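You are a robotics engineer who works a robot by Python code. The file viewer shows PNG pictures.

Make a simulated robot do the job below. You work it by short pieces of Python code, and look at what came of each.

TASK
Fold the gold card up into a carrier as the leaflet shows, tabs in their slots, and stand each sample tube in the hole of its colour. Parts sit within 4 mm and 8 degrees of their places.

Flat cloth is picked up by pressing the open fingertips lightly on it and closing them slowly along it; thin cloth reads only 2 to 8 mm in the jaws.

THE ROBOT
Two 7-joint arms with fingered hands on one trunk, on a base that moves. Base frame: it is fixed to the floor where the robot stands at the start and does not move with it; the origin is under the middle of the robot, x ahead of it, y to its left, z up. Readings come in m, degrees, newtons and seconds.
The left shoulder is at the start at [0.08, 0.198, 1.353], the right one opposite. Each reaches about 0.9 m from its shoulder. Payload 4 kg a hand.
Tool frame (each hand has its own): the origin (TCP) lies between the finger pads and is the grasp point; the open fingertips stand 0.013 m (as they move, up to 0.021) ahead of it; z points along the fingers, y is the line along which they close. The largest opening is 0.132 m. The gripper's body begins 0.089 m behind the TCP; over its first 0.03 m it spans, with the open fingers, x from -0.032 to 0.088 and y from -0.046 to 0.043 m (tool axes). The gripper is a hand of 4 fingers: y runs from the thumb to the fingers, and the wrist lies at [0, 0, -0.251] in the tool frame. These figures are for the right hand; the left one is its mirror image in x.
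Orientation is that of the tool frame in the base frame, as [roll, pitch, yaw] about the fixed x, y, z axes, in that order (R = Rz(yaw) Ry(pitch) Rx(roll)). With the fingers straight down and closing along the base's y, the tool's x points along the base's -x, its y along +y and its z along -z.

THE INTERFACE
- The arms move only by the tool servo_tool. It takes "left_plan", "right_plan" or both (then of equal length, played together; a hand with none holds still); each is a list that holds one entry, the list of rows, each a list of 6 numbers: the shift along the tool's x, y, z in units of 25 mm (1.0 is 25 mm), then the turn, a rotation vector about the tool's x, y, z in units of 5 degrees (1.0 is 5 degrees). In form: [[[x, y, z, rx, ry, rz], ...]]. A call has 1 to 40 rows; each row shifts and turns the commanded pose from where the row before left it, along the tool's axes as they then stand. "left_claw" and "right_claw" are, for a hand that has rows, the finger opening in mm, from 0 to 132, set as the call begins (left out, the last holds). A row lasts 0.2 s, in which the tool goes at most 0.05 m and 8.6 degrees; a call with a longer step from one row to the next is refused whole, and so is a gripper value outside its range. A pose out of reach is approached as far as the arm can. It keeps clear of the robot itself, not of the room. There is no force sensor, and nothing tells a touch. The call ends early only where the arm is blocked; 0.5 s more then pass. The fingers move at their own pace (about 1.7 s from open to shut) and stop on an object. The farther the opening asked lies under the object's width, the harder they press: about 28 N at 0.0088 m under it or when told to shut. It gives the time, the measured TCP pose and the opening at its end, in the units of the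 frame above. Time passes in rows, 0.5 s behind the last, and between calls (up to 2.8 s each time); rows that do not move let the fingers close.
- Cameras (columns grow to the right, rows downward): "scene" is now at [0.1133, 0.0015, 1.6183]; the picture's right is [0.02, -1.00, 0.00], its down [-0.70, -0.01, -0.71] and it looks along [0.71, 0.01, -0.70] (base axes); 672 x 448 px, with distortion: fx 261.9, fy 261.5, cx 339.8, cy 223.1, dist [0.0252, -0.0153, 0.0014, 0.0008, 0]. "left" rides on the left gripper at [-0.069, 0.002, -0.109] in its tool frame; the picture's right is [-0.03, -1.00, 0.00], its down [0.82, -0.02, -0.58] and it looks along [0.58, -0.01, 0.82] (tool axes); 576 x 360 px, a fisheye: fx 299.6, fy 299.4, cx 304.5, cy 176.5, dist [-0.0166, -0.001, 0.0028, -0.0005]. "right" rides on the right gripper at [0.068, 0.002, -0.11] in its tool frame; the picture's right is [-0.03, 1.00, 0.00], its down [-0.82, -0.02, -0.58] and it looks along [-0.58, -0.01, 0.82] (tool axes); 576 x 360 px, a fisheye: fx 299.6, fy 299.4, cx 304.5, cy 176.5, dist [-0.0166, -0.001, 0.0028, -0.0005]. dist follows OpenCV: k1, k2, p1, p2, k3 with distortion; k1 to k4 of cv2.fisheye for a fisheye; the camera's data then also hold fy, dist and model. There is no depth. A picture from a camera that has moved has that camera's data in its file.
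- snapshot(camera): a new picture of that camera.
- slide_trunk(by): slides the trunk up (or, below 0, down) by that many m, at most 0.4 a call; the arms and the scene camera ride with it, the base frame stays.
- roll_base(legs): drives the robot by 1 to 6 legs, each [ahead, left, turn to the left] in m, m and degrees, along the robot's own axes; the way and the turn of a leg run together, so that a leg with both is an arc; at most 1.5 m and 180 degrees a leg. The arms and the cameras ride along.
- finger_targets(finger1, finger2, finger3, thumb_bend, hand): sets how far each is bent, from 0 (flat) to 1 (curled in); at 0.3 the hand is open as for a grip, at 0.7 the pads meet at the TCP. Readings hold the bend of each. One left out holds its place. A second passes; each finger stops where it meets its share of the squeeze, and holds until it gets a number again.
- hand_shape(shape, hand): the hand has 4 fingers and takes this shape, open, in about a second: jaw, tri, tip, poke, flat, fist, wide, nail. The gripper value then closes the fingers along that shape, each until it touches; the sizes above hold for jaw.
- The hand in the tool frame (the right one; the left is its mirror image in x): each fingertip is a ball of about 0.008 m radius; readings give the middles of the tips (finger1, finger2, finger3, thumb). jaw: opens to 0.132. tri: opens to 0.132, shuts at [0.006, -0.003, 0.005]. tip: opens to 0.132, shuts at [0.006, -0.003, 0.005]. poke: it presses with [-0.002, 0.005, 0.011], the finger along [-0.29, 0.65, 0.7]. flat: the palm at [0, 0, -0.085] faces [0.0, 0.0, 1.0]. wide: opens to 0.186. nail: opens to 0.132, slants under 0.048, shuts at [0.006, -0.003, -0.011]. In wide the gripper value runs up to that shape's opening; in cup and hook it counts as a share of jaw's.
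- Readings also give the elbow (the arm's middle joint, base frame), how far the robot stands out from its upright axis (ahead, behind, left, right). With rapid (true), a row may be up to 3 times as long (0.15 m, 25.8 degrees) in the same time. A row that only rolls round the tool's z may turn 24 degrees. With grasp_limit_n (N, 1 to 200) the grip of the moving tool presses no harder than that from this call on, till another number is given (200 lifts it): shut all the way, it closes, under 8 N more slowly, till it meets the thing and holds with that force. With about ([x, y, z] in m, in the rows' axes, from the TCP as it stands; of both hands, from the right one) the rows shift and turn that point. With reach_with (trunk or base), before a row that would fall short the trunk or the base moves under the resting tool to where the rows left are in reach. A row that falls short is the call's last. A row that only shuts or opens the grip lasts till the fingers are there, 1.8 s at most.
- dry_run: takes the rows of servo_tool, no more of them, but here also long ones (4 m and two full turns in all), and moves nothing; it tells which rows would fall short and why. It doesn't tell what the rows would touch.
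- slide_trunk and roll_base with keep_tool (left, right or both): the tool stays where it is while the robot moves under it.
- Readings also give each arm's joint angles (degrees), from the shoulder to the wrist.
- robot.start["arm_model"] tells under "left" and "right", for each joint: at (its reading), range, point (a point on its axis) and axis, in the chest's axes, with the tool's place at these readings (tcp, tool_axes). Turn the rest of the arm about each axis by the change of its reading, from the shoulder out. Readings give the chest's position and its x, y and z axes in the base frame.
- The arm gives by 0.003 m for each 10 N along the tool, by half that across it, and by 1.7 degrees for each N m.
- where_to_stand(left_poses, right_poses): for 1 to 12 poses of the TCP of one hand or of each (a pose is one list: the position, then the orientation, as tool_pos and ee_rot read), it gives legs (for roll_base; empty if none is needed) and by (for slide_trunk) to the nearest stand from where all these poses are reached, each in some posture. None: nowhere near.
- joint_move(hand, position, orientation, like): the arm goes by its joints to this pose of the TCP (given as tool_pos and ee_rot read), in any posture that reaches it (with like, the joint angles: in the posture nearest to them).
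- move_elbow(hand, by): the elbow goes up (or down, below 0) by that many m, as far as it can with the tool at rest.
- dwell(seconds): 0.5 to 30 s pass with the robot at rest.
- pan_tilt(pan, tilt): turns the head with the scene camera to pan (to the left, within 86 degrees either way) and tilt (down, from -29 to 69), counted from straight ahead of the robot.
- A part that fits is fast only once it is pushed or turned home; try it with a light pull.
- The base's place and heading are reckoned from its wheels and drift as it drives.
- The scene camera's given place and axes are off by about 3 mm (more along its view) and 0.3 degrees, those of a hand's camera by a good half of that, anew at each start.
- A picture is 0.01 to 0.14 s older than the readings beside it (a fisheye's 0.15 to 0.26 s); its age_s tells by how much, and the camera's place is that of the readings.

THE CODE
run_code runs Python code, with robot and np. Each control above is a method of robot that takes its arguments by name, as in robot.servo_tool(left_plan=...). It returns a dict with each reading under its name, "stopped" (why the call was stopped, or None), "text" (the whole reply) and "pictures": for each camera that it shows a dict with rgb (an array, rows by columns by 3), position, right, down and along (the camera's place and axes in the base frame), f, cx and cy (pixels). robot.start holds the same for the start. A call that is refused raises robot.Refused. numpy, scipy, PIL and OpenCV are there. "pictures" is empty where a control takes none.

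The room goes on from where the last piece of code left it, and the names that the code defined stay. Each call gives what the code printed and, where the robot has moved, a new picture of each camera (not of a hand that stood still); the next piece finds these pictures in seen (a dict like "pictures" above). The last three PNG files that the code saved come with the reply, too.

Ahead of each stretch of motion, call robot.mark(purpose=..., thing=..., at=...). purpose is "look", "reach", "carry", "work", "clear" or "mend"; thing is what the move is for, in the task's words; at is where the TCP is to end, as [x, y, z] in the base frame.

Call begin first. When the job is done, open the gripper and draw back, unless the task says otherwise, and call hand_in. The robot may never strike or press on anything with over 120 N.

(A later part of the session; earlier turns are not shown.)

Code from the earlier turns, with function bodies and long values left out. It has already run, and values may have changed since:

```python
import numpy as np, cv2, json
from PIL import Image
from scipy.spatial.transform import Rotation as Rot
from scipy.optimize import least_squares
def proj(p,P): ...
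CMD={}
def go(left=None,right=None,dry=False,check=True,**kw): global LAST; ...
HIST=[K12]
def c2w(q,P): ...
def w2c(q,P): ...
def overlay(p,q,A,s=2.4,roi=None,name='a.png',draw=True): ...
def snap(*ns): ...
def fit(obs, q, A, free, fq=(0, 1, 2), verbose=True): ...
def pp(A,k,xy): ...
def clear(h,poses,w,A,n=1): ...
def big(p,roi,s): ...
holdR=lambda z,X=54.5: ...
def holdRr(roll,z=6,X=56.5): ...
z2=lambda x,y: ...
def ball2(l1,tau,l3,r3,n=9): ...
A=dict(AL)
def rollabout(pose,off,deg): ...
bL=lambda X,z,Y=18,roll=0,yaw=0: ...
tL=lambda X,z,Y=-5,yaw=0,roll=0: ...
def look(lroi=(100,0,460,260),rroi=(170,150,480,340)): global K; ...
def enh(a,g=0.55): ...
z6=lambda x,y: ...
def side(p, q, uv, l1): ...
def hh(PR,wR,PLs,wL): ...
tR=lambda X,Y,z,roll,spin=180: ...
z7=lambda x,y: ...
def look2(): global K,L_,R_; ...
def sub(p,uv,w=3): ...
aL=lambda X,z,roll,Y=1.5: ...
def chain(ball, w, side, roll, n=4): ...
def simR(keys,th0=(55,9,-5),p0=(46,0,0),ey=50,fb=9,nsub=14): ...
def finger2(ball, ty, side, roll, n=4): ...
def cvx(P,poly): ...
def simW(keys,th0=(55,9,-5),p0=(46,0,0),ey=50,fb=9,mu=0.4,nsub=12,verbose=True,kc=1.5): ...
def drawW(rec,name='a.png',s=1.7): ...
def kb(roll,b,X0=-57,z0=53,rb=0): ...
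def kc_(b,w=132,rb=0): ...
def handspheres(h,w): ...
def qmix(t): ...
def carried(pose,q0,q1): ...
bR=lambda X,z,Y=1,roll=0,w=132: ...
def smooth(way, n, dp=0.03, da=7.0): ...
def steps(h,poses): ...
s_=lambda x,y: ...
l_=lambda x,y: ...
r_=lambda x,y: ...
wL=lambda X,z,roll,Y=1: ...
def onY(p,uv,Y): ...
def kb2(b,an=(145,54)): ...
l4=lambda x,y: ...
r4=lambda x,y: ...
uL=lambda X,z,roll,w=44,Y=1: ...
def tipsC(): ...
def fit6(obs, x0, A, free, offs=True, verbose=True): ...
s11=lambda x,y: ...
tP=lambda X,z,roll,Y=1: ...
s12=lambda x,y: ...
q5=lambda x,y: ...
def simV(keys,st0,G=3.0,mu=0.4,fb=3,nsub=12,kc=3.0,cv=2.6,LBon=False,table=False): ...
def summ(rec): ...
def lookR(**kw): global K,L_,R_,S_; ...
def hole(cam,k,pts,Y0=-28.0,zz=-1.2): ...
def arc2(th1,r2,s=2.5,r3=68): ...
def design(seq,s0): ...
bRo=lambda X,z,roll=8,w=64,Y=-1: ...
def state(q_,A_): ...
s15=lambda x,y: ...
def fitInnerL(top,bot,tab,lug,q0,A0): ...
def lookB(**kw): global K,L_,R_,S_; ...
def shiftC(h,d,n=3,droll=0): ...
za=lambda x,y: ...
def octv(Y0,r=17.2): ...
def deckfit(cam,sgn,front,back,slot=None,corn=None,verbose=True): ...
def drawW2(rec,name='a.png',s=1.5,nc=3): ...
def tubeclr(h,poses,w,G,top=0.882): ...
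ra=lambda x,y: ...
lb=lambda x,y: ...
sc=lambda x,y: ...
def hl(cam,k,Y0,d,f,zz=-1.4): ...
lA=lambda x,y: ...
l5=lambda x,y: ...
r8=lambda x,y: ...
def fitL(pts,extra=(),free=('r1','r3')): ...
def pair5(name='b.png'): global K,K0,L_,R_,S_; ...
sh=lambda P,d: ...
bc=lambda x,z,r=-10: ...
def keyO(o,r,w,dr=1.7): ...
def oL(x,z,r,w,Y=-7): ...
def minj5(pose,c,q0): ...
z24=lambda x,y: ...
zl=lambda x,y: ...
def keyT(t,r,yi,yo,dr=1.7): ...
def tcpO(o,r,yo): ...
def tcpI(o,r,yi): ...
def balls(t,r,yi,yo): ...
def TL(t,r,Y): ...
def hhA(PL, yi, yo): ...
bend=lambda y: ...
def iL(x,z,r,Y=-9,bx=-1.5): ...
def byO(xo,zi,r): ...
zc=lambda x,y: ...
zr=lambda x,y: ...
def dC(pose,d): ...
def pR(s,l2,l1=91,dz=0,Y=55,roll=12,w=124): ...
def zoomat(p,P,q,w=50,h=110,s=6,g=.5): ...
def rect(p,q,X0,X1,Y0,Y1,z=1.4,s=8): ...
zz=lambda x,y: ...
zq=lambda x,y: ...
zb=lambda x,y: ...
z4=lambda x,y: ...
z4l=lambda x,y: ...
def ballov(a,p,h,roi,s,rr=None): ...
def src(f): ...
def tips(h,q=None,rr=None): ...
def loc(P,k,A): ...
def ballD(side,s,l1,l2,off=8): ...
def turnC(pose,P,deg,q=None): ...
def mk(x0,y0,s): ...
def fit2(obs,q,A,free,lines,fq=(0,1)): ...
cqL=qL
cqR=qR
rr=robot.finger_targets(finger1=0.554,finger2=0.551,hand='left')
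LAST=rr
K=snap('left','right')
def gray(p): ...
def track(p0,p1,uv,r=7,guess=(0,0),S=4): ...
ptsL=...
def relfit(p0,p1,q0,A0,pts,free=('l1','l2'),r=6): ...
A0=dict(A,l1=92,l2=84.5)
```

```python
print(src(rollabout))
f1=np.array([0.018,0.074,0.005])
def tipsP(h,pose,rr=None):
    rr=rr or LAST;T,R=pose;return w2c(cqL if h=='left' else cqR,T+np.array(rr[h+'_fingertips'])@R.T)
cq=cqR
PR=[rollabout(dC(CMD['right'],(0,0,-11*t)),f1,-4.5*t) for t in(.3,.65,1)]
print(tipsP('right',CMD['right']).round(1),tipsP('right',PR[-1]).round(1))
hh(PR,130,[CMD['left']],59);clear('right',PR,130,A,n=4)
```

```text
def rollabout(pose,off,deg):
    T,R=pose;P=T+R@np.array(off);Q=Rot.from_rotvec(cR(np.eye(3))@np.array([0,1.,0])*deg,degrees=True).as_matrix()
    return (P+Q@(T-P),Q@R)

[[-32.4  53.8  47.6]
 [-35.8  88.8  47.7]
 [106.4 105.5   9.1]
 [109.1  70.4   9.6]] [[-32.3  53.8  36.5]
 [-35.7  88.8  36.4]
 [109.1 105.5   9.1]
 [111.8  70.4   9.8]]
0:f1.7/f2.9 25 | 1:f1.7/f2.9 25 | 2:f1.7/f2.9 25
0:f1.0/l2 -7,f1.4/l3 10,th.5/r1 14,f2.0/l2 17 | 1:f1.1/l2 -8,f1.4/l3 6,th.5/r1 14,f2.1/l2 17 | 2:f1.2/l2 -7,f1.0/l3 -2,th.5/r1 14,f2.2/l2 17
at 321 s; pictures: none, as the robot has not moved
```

```python
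K0=K
go(right=PR+[PR[-1]])
print(np.array(LAST['left_fingertips'])*1000,LAST['left_bend'],LAST['right_fingertips'][0])
K=snap('left','right')
Image.fromarray(enh(big(K['left'],(130,0,430,190),4.6))).save('a.png')
Image.fromarray(enh(big(K['right'],(350,10,470,140),8),0.5)).save('c.png')
print(tips('right').round(1))
relfit(K0['left'],K['left'],cqL,A0,ptsL);
```

```text
t 322.3 stopped None
  left pos [ 1.2156 -0.5295  0.8081] err mm [-0.9  0.  -0.2] deg [0.  0.1 0. ] w 0.0592 q [-14.3, -0.2, 41.2, 70.3, 128.2, 142.7, 49.8]
  right pos [ 1.3328 -0.4908  0.8199] err mm [-0.   2.3  8.6] deg [0.9 2.4 0.6] w 0.1312 q [-13.9, 29.7, 14.8, 62.1, 145.3, 131.4, 56.2]
NOTE ["right joints allow a turn about the tool's z of: [110.0, -230.0]"]
[[-18.6  32.5   5. ]
 [ 18.4  32.8   5.4]
 [ 18.3 -38.5   4.6]
 [-16.9 -41.    3.1]] [0.55, 0.55, 0.51, 0.47] [0.018, 0.0765, 0.0029]
[[-34.2  54.6  52.1]
 [-36.6  90.   48.3]
 [106.7 108.1  14.5]
 [110.7  73.1  14.8]]
16 dq [0.08 0.36 0.12 0.  ] {'l1': np.float64(-0.05), 'l2': np.float64(1.58)} total 1.53
at 322 s; pictures: scene, a.png, c.png
```

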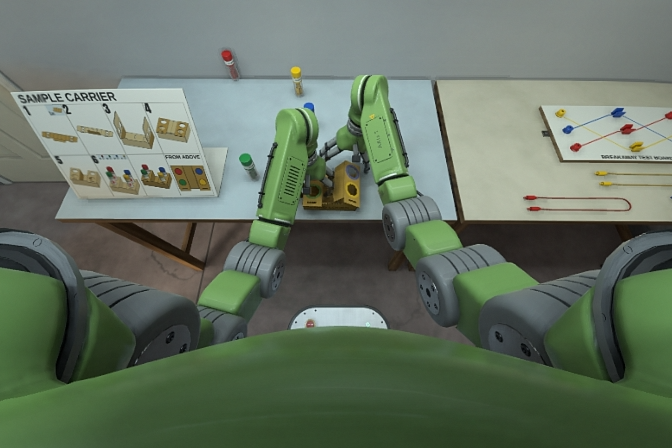

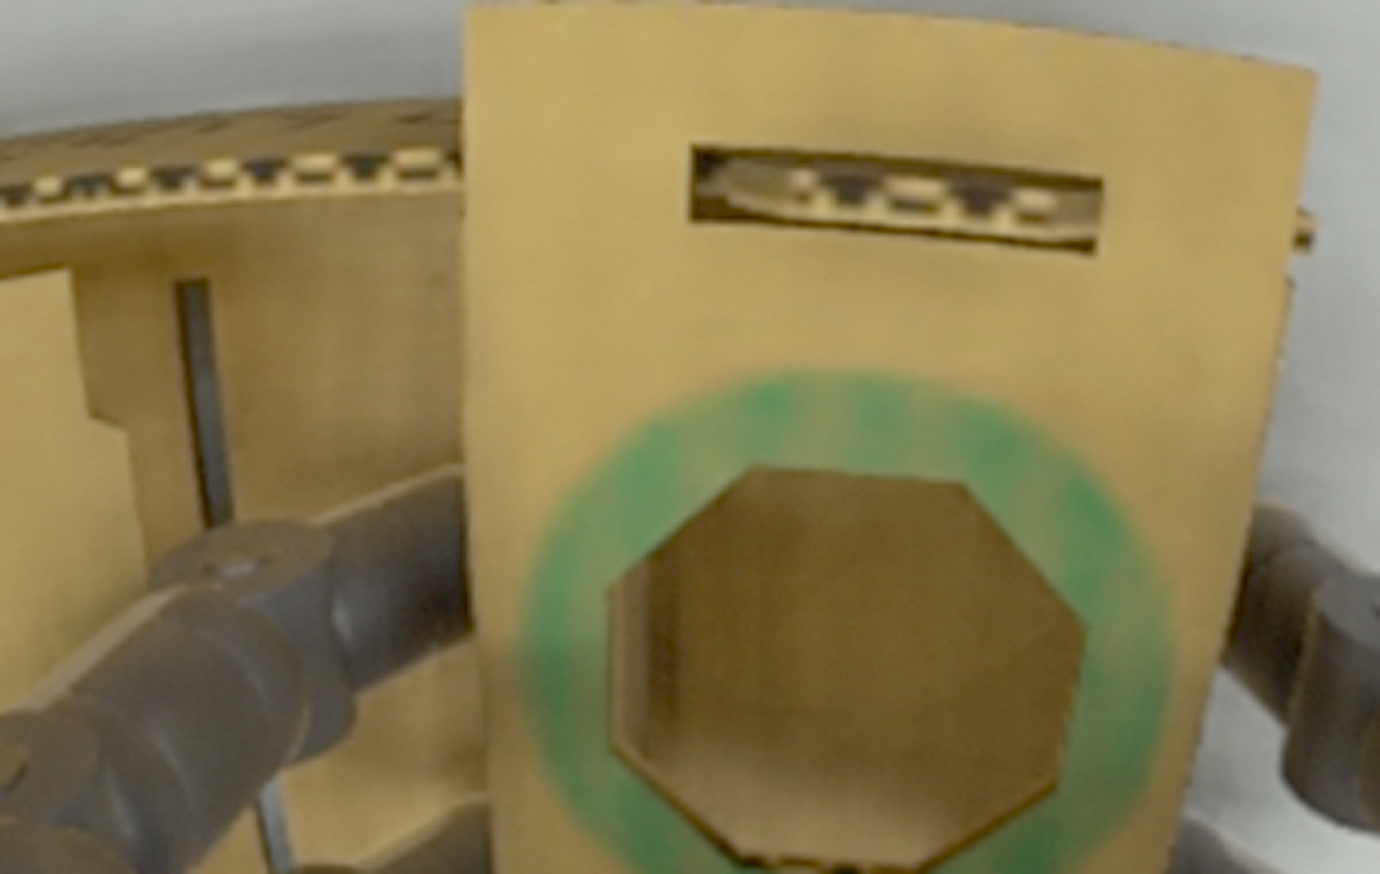

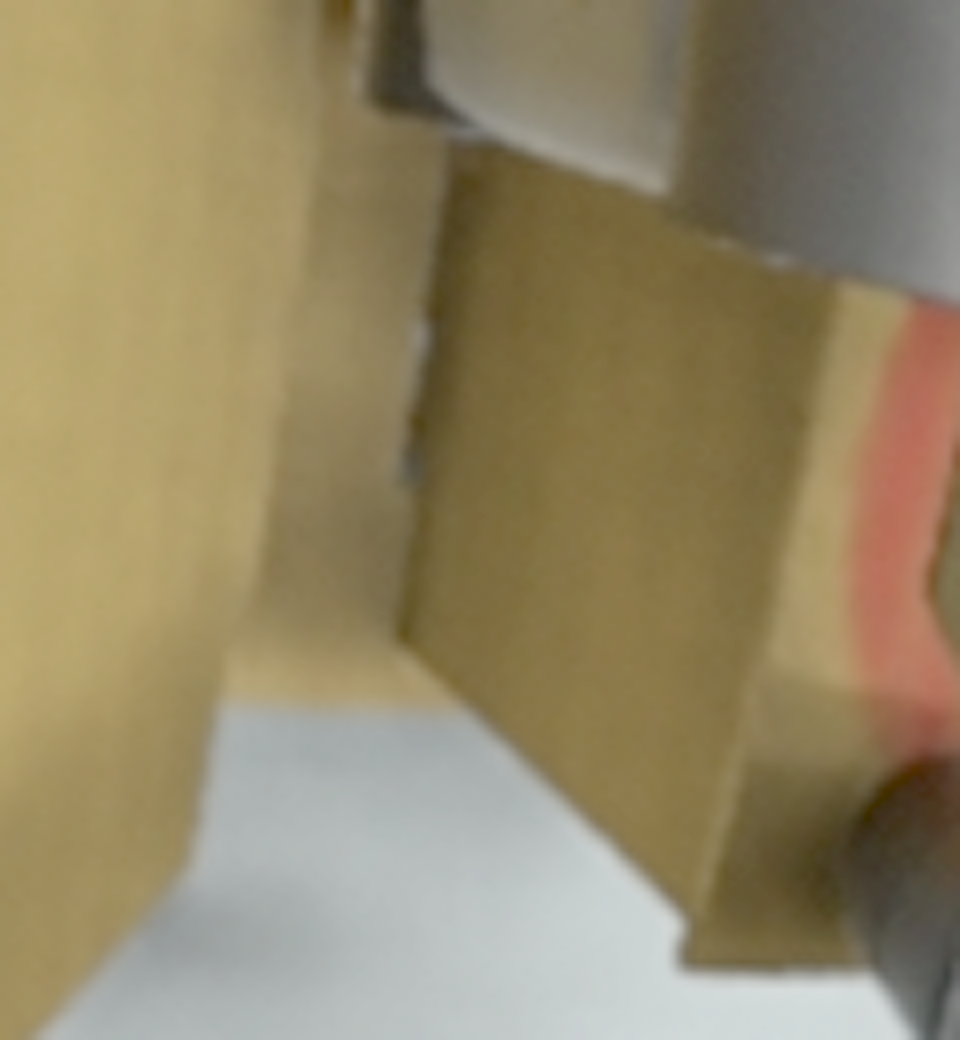

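```python
ptsL.update({'slot b':('base',(24,-15.5,1.2)),'e3':('e',(43,30,0)),'e4':('e',(43,-5,0)),'back edge':('base',(5,63.5,1.2))})
def relfit(p0,p1,q0,A0,pts,free=('l1','l2'),r=6,pr=True):
    obs=[]
    for n,(k,xy) in pts.items():
        u0=proj(p0,c2w(q0,pp(A0,k,xy)))[0];u1,mx=track(p0,p1,u0,r)
        if mx>0.92: obs.append((p0,k,xy,u1))
    # 6-dof camera-to-card change plus free angles
    def rs(x):
        A2=dict(A0)
        for j,k in enumerate(free): A2[k]=A0[k]+x[6+j]
        Q=Rot.from_rotvec(x[3:6],degrees=True).as_matrix()
        return np.concatenate([proj(p,c2w(q0,pp(A2,k,xy)@Q.T+x[:3]))[0]-uv for p,k,xy,uv in obs]+[x[3:5]*0.5])
    f=least_squares(rs,np.zeros(6+len(free))+1e-3,loss='soft_l1',f_scale=0.3,diff_step=None)
    if pr: print(len(obs),'shift',f.x[:3].round(2),'rot',f.x[3:6].round(2),dict(zip(free,f.x[6:].round(2).tolist())),'total',f.x[6:].sum().round(2),'rms',np.sqrt((f.fun**2).mean()).round(2))
    return f.x
for i in (-2,-3,-4,-5): relfit(HIST[i]['left'],K['left'],cqL,A0,ptsL)
```

```text
20 shift [ 0.2   0.36 -0.1 ] rot [-0.02 -0.12  0.11] {'l1': -0.11, 'l2': 1.38} total 1.27 rms 0.65
20 shift [-0.49  1.18 -0.15] rot [-0.04 -0.22  0.78] {'l1': -0.32, 'l2': 3.12} total 2.8 rms 1.07
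20 shift [-0.69  1.16  0.05] rot [ 0.01 -0.27  0.81] {'l1': -0.06, 'l2': 2.67} total 2.61 rms 0.63
20 shift [-0.25  1.36 -0.59] rot [-0.12 -0.06  1.11] {'l1': 1.3, 'l2': 1.2} total 2.51 rms 1.27
at 322 s; pictures: none, as the robot has not moved
```

```python
K0=K
robot.mark(purpose='clear',thing='left box: let go and check that it holds',at=dC(CMD['right'],(0,0,20))[0].tolist())
rr=robot.finger_targets(finger1=0.515,finger2=0.515,finger3=0.46,thumb_bend=0.44,hand='left');LAST=rr
print(np.array(LAST['left_fingertips'])*1000,LAST['left_bend'])
K1=snap('left');relfit(K0['left'],K1['left'],cqL,A0,ptsL)
go(right=[dC(CMD['right'],(0,0,z)) for z in(5,11,17,21)])
print(tips('right').round(1))
K=snap('left','right');relfit(K0['left'],K['left'],cqL,A0,ptsL)
Image.fromarray(enh(big(K['left'],(130,0,430,190),4.6))).save('a.png')
Image.fromarray(enh(big(K['right'],(340,10,470,140),8),0.5)).save('c.png')
```

```text
[[-17.7  37.6   4.5]
 [ 17.6  39.1   5.1]
 [ 17.9 -45.9   5.3]
 [-18.3 -50.7   5.1]] [0.52, 0.51, 0.47, 0.45]
17 shift [-0.17  0.14 -0.44] rot [-0.09  0.2   0.09] {'l1': -0.08, 'l2': 0.23} total 0.15 rms 1.45
t 324.9 stopped None
  left pos [ 1.2156 -0.5298  0.8081] err mm [-0.9 -0.3 -0.2] deg [-0.1  0.  -0. ] w 0.0749 q [-14.3, -0.4, 41.4, 70.4, 128.0, 142.9, 49.6]
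  right pos [ 1.3315 -0.4909  0.8317] err mm [-1.3  2.2 -0.6] deg [0.2 0.2 0.3] w 0.1306 q [-14.9, 28.8, 17.4, 62.7, 140.1, 135.9, 54.1]
NOTE ["right joints allow a turn about the tool's z of: [120.0, -230.0]"]
[[-20.9  55.4  51.9]
 [-38.   89.7  57.2]
 [106.6 107.1  29.2]
 [108.9  71.9  29.4]]
8 shift [-5.51 -4.07 -1.84] rot [-3.48  5.96 -0.62] {'l1': 2.98, 'l2': -5.42} total -2.43 rms 4.46
at 325 s; pictures: scene, right, left, a.png, c.png
```

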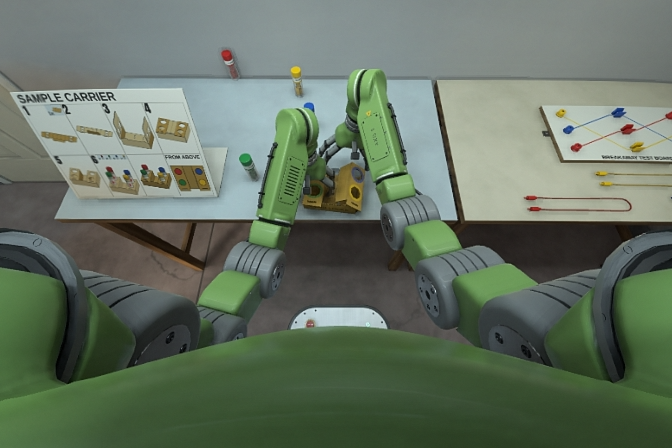

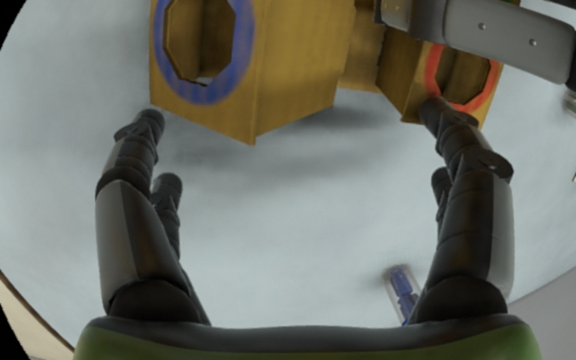

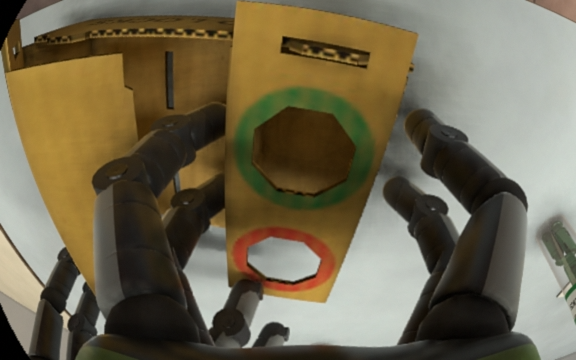

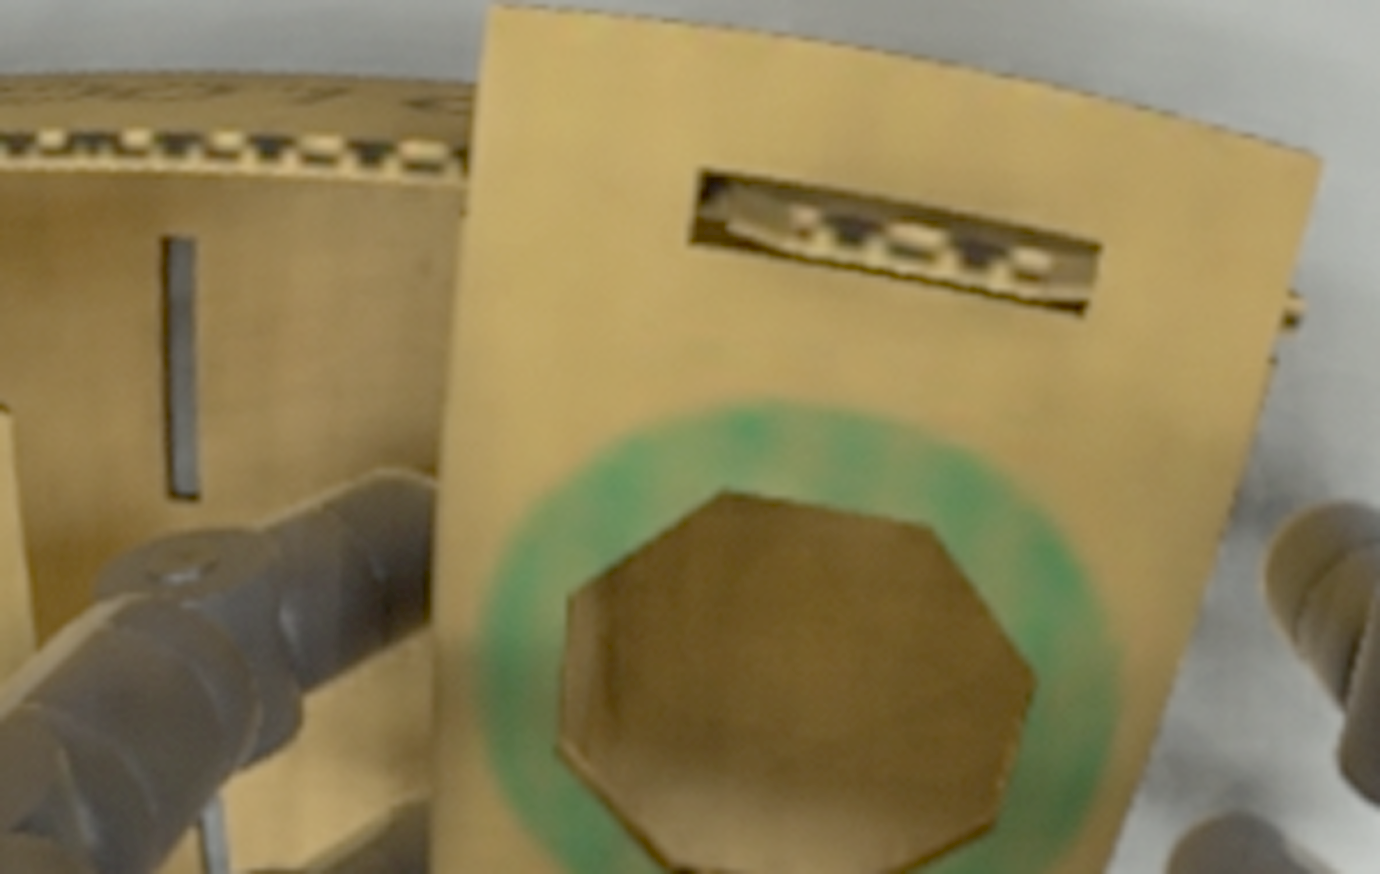

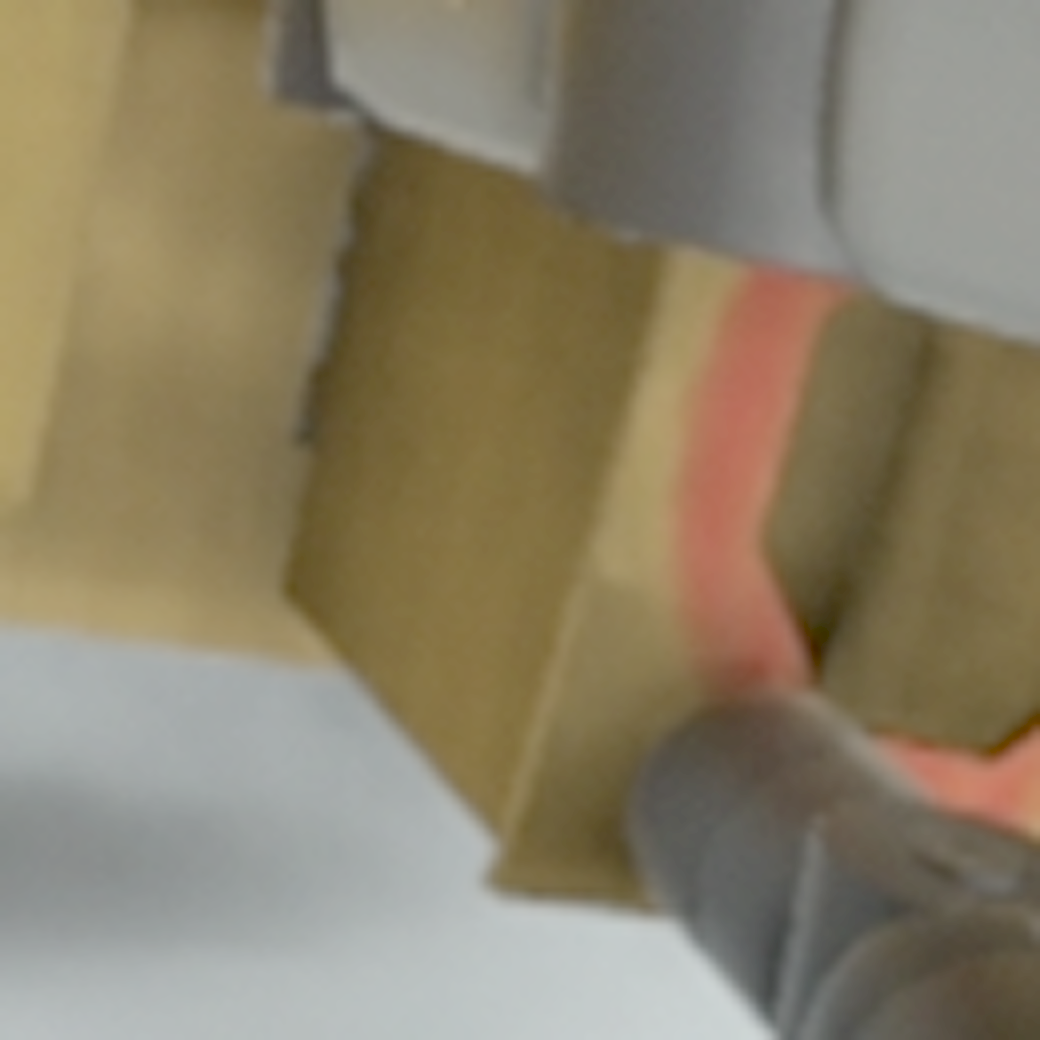

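```python
print(LAST['right_bend'],np.array(LAST['right_fingertips'])*1000,LAST['right_shape'])
K=snap('scene','left','right')
Image.fromarray(enh(big(K['left'],(0,0,576,360),2.4))).save('a.png')
Image.fromarray(enh(big(K['right'],(0,0,576,360),2.4))).save('b.png')
Image.fromarray(enh(big(K['scene'],(290,140,390,220),12))).save('c.png')
```

```text
[0.38, 0.31, 0.3, 0.3] [[ 18.6  60.    8.8]
 [-17.5  73.7   5.8]
 [-17.7 -74.6   6. ]
 [ 17.5 -72.7   6.4]] jaw
at 325 s; pictures: a.png, b.png, c.png
```

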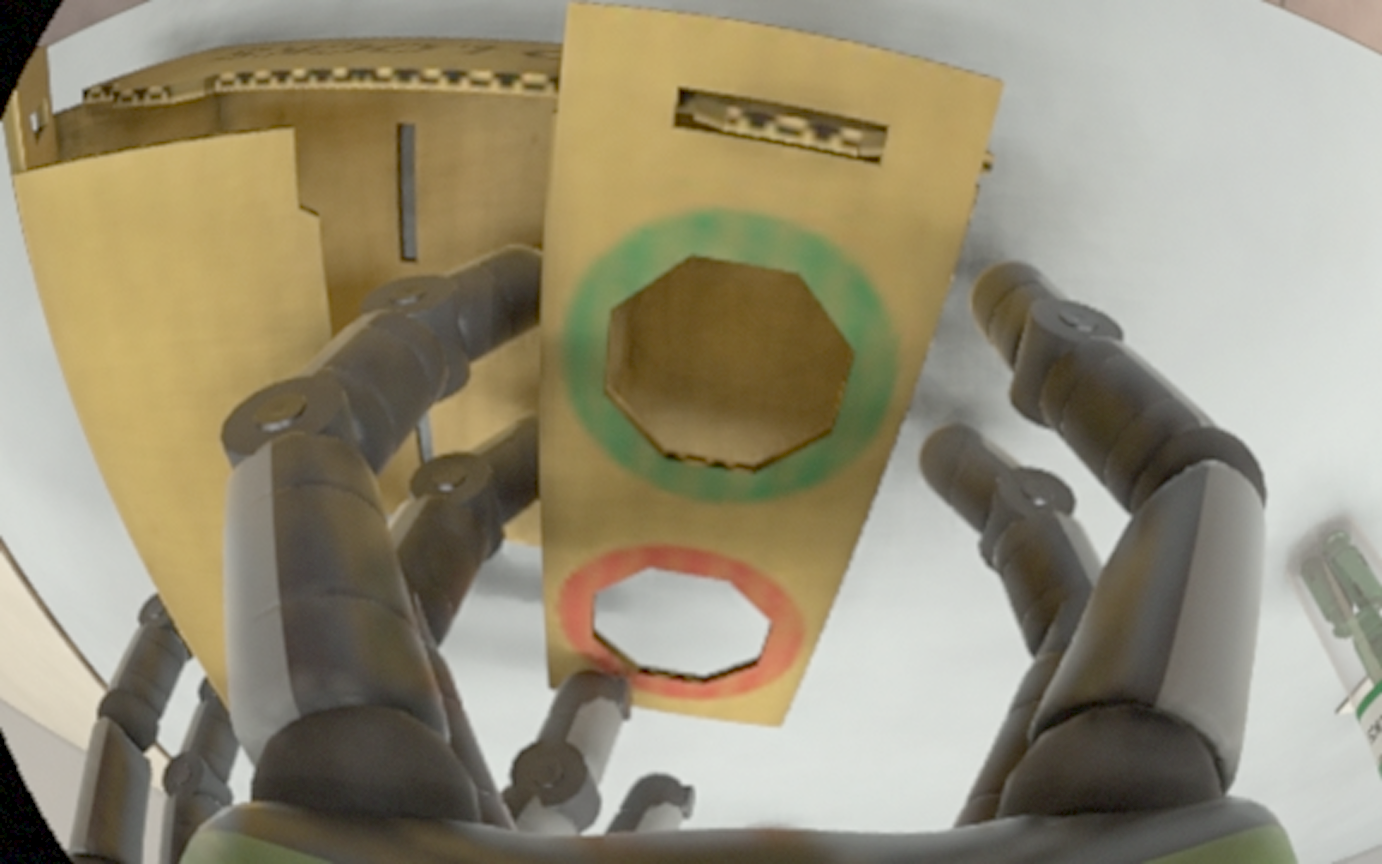

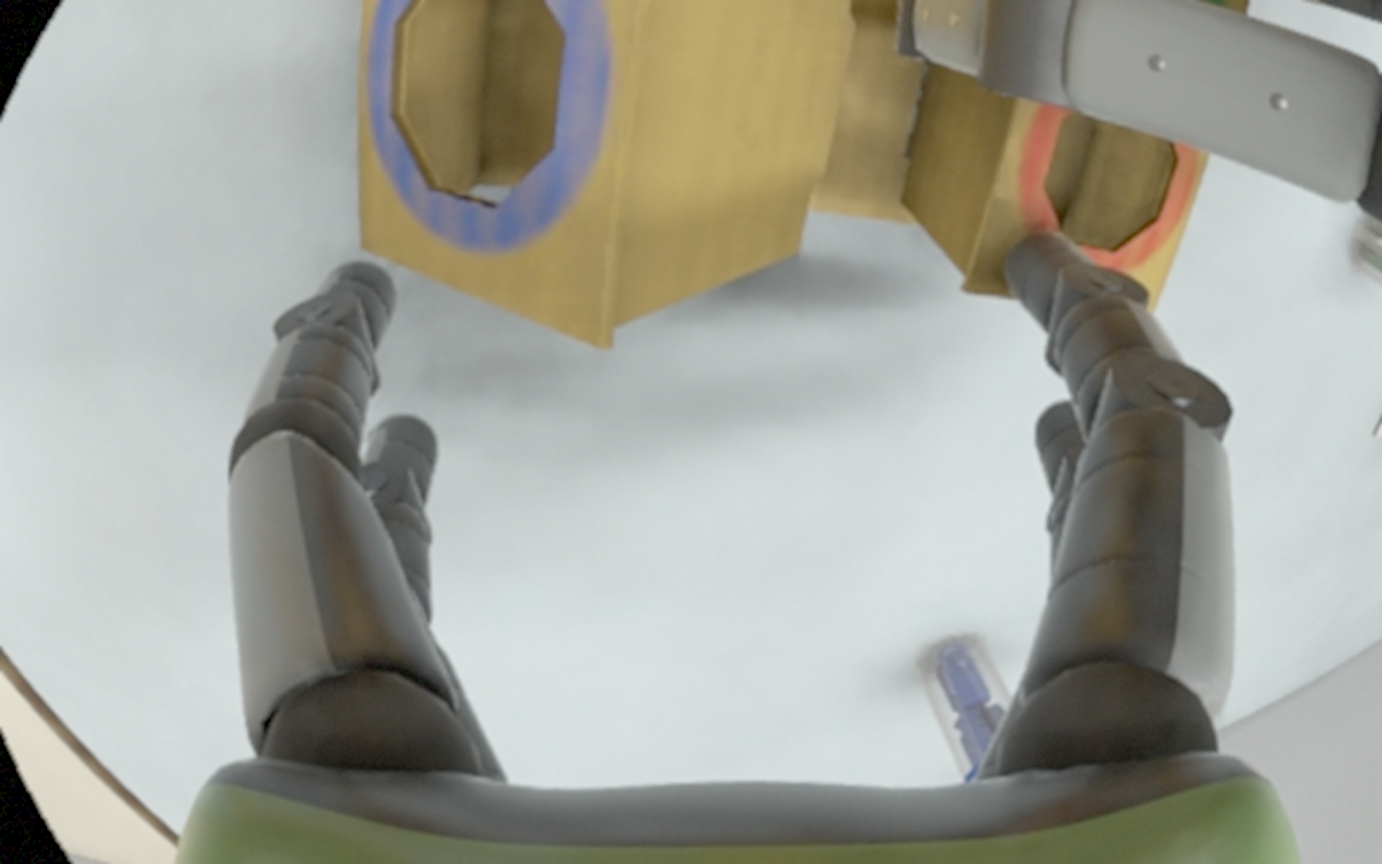

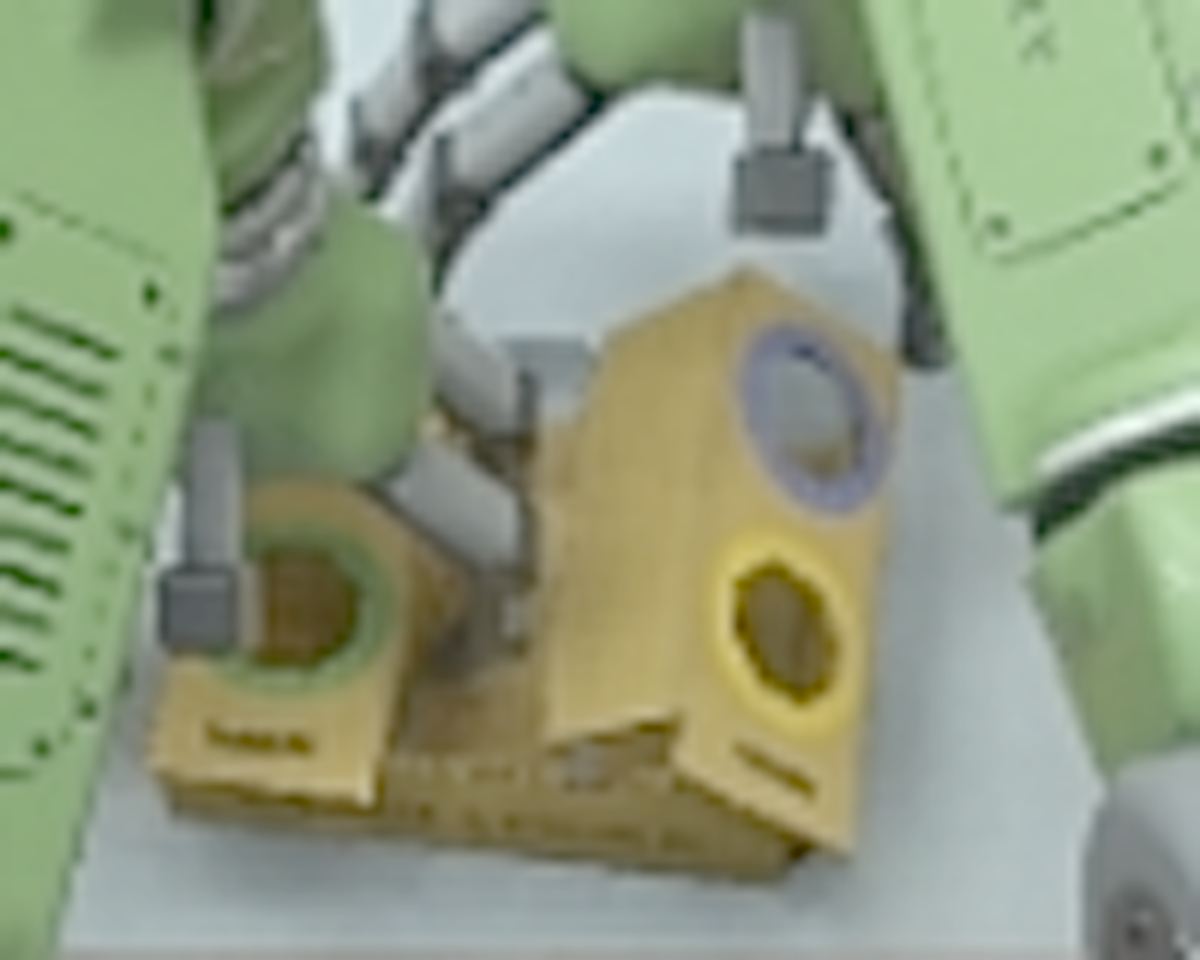

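```python
Lc,Rc,Sc=K['left'],K['right'],K['scene'];fs=mk(290,140,12)
obsL=[(Lc,'l2',(54,-77,-1.2),z24(568,3)),(Lc,'l2',(0,-77,-1.2),z24(1003,80)),(Lc,'l2',(54.5,63.5,-1.2),z24(549,686)),(Lc,'l2',(-1,63.5,-1.2),z24(780,726)),
(Lc,'l2',(39.5,-67.5,-1.2),z24(679,88)),(Lc,'l2',(13.5,-67.5,-1.2),z24(888,126)),(Lc,'l2',(13.5,-62.5,-1.2),z24(880,164)),(Lc,'l2',(39.5,-62.5,-1.2),z24(672,126)),
(Lc,'base',(26.2,-46.5,1.2),z24(398,124)),(Lc,'base',(21.8,-46.5,1.2),z24(415,124)),(Lc,'base',(26.2,-15.5,1.2),z24(401,261)),(Lc,'base',(21.8,-15.5,1.2),z24(417,261)),
(Lc,'r3',(43.5,-58,-1.2),z24(293,127)),(Lc,'r3',(43.5,-45,-1.2),z24(299,205)),(Lc,'r3',(46.5,-44,-1.2),z24(319,214)),(Lc,'r3',(0,-62.5,-1.2),z24(17,175))]
qL,AL=fit(obsL,[.836,.09,-8,.7825],dict(A,r1=70,r2=60,r3=80),['l1','l2','r1','r2','r3'])
obsR=[(Rc,'r2',(-1,63.5,-1.2),z24(361,247)),(Rc,'r2',(53.7,63.5,-1.2),z24(610,349)),(Rc,'l2',(53.7,63.5,-1.2),z24(962,290)),(Rc,'l3',(43.5,57,-1.2),z24(902,203)),
(Rc,'r3',(43.5,57,-1.2),z24(799,254)),(Rc,'r3',(43.5,45,-1.2),z24(815,180)),(Rc,'base',(-21.8,46.5,1.2),z24(903,157))]
ln=[(Rc,'base',(-77,63.5,1.2),(77,63.5,1.2),z24(*p)) for p in((812,210),(915,224),(490,184))]
qR,AR=fit2(obsR,[qL[0]+.003,qL[1],qL[2],qL[3]],dict(AL,l3=93),['r1','r2','r3'],ln,fq=(0,1,2))
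overlay(Lc,qL,AR,name='a.png');overlay(Rc,qR,AR,name='b.png');overlay(Sc,qR,AR,s=12,roi=(290,140,390,220),name='c.png')
print(pp(AR,'r3',(46.5,0)).round(1),pp(AR,'r3',(0,0)).round(1))
print(tips('left',qL).round(1),tips('right',qR).round(1))
```

```text
[ 0.8393  0.0893 -7.4912  0.7825] {'e': 89.0, 'r1': 72.9, 'r2': 66.5, 'r3': 91.5, 'l1': 93.2, 'l2': 87.3, 'l3': 99.0} res [[1.0, -1.5], [2.7, 1.5], [-0.7, 0.6], [0.9, 0.4], [-0.9, -0.8], [-0.2, 0.2], [-0.7, -0.1], [-0.3, -0.6], [-0.4, 1.7], [0.2, 2.1], [-0.3, 1.4], [0.2, 2.3], [0.8, -0.5], [0.4, 1.1], [-0.4, -2.1], [-2.0, -0.5]]
[ 0.8443  0.0884 -7.4382  0.7825] {'e': 89.0, 'r1': 73.5, 'r2': 66.7, 'r3': 83.0, 'l1': 93.2, 'l2': 87.3, 'l3': 93.0} res [[1.3, 0.1], [-0.9, -0.2], [0.8, 1.2], [-3.6, -2.5], [0.8, -3.8], [-0.1, -0.6], [-0.1, 0.3], [0.7, 0.0], [1.0, 0.0], [0.9, 0.0]]
[[14.4  0.  45. ]] [[48.3  0.  76.8]]
[[ -4.9 -26.   23.2]
 [ -8.7  10.   21.8]
 [-94.3  -1.2  15.8]
 [-93.5 -38.   17. ]] [[-33.2  54.8  51.9]
 [-52.7  87.9  57.2]
 [ 90.3 115.4  29.2]
 [ 95.1  80.5  29.4]]
at 325 s; pictures: a.png, b.png, c.png
```

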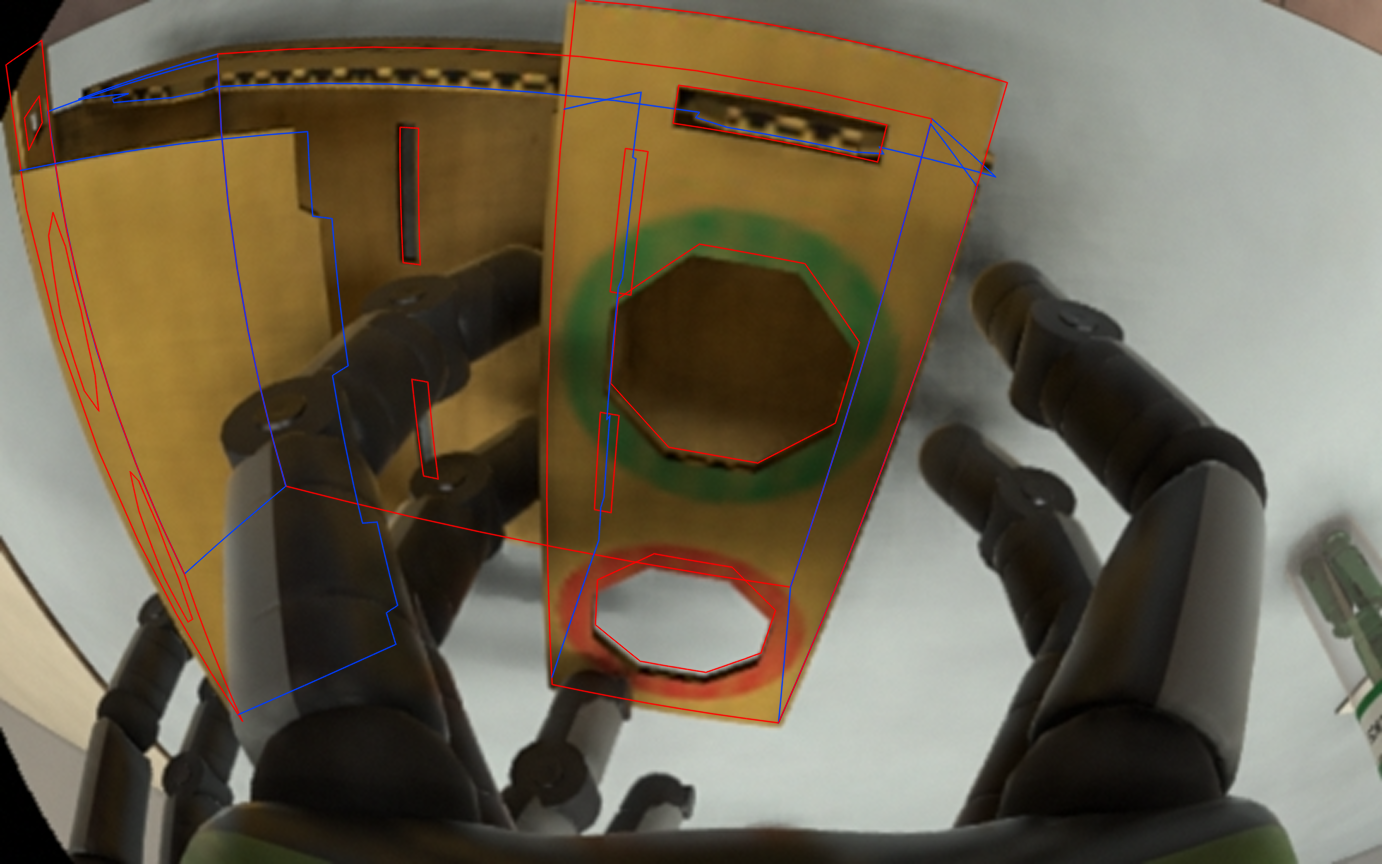

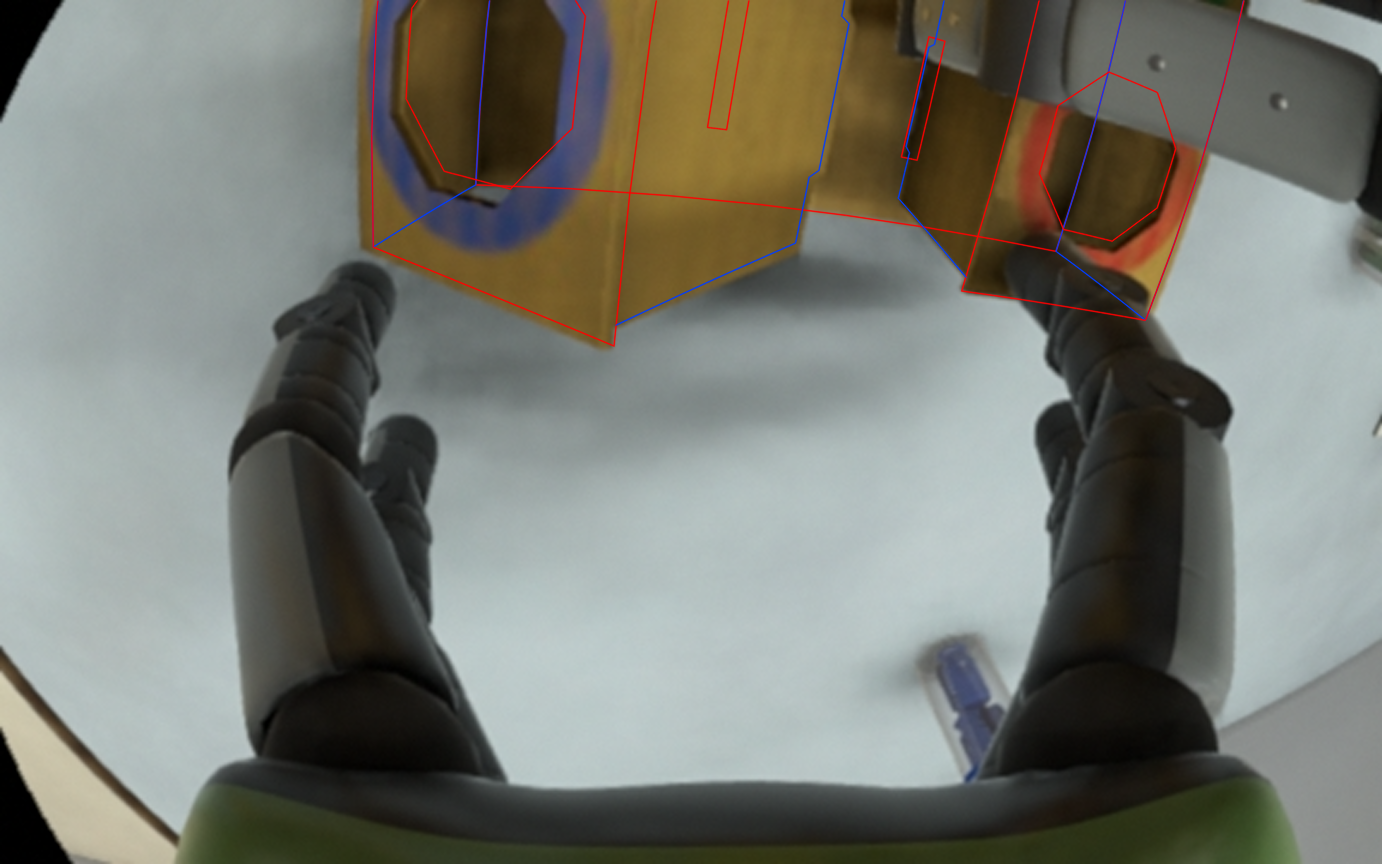

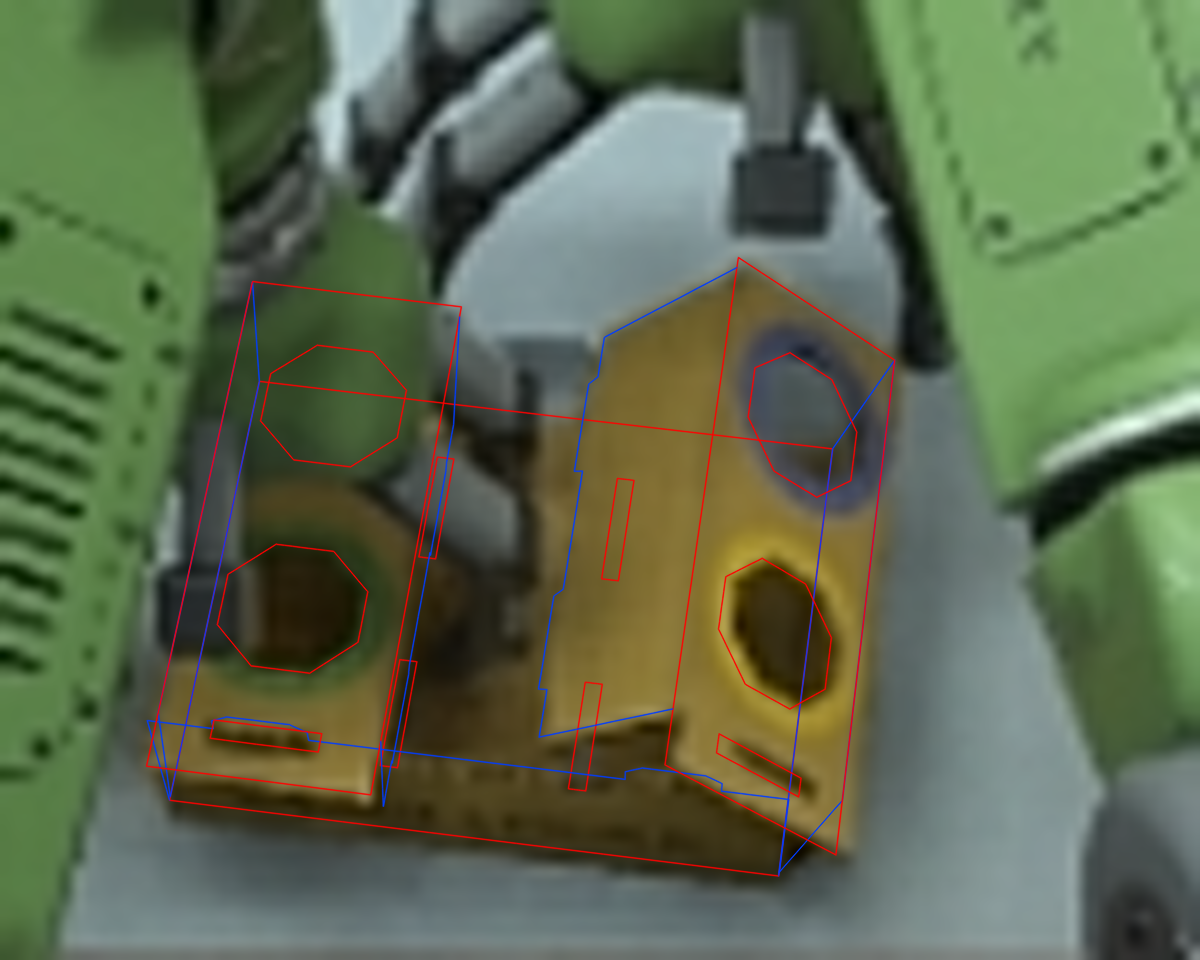

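```python
cqL=qL;cqR=qR;cq=cqR;A.update(l1=92,l2=87.5,l3=93,r1=73.5,r2=66.5,r3=85)
A0=dict(A);K0=K
go(right=[dC(CMD['right'],(0,0,z)) for z in(3,6,7)],right_claw=132)
print(tips('right').round(1),LAST['right_bend'])
K=snap('left','right');relfit(K0['left'],K['left'],cqL,A0,ptsL)
Image.fromarray(enh(big(K['left'],(130,0,430,190),4.6))).save('a.png')
Image.fromarray(enh(big(K['right'],(340,10,470,140),8),0.5)).save('c.png')
```

```text
t 326.5 stopped None
  left pos [ 1.2154 -0.5298  0.8081] err mm [-1.1 -0.3 -0.2] deg [-0.1  0.  -0. ] w 0.0749 q [-14.3, -0.4, 41.4, 70.4, 128.1, 142.9, 49.7]
  right pos [ 1.3324 -0.4912  0.8393] err mm [-0.4  1.9  0. ] deg [0.1 0.  0.4] w 0.1319 q [-15.0, 28.7, 18.4, 62.8, 138.7, 137.7, 53.1]
NOTE ["right joints allow a turn about the tool's z of: [120.0, -230.0]"]
[[-45.6  52.8  65.5]
 [-53.   88.8  64.4]
 [ 91.3 115.8  37.1]
 [ 96.9  80.1  37.2]] [0.3, 0.3, 0.3, 0.3]
19 shift [-0.4   0.01  0.1 ] rot [ 0.06 -0.02  0.41] {'l1': -1.85, 'l2': 0.05} total -1.8 rms 1.43
at 327 s; pictures: scene, right, a.png, c.png
```

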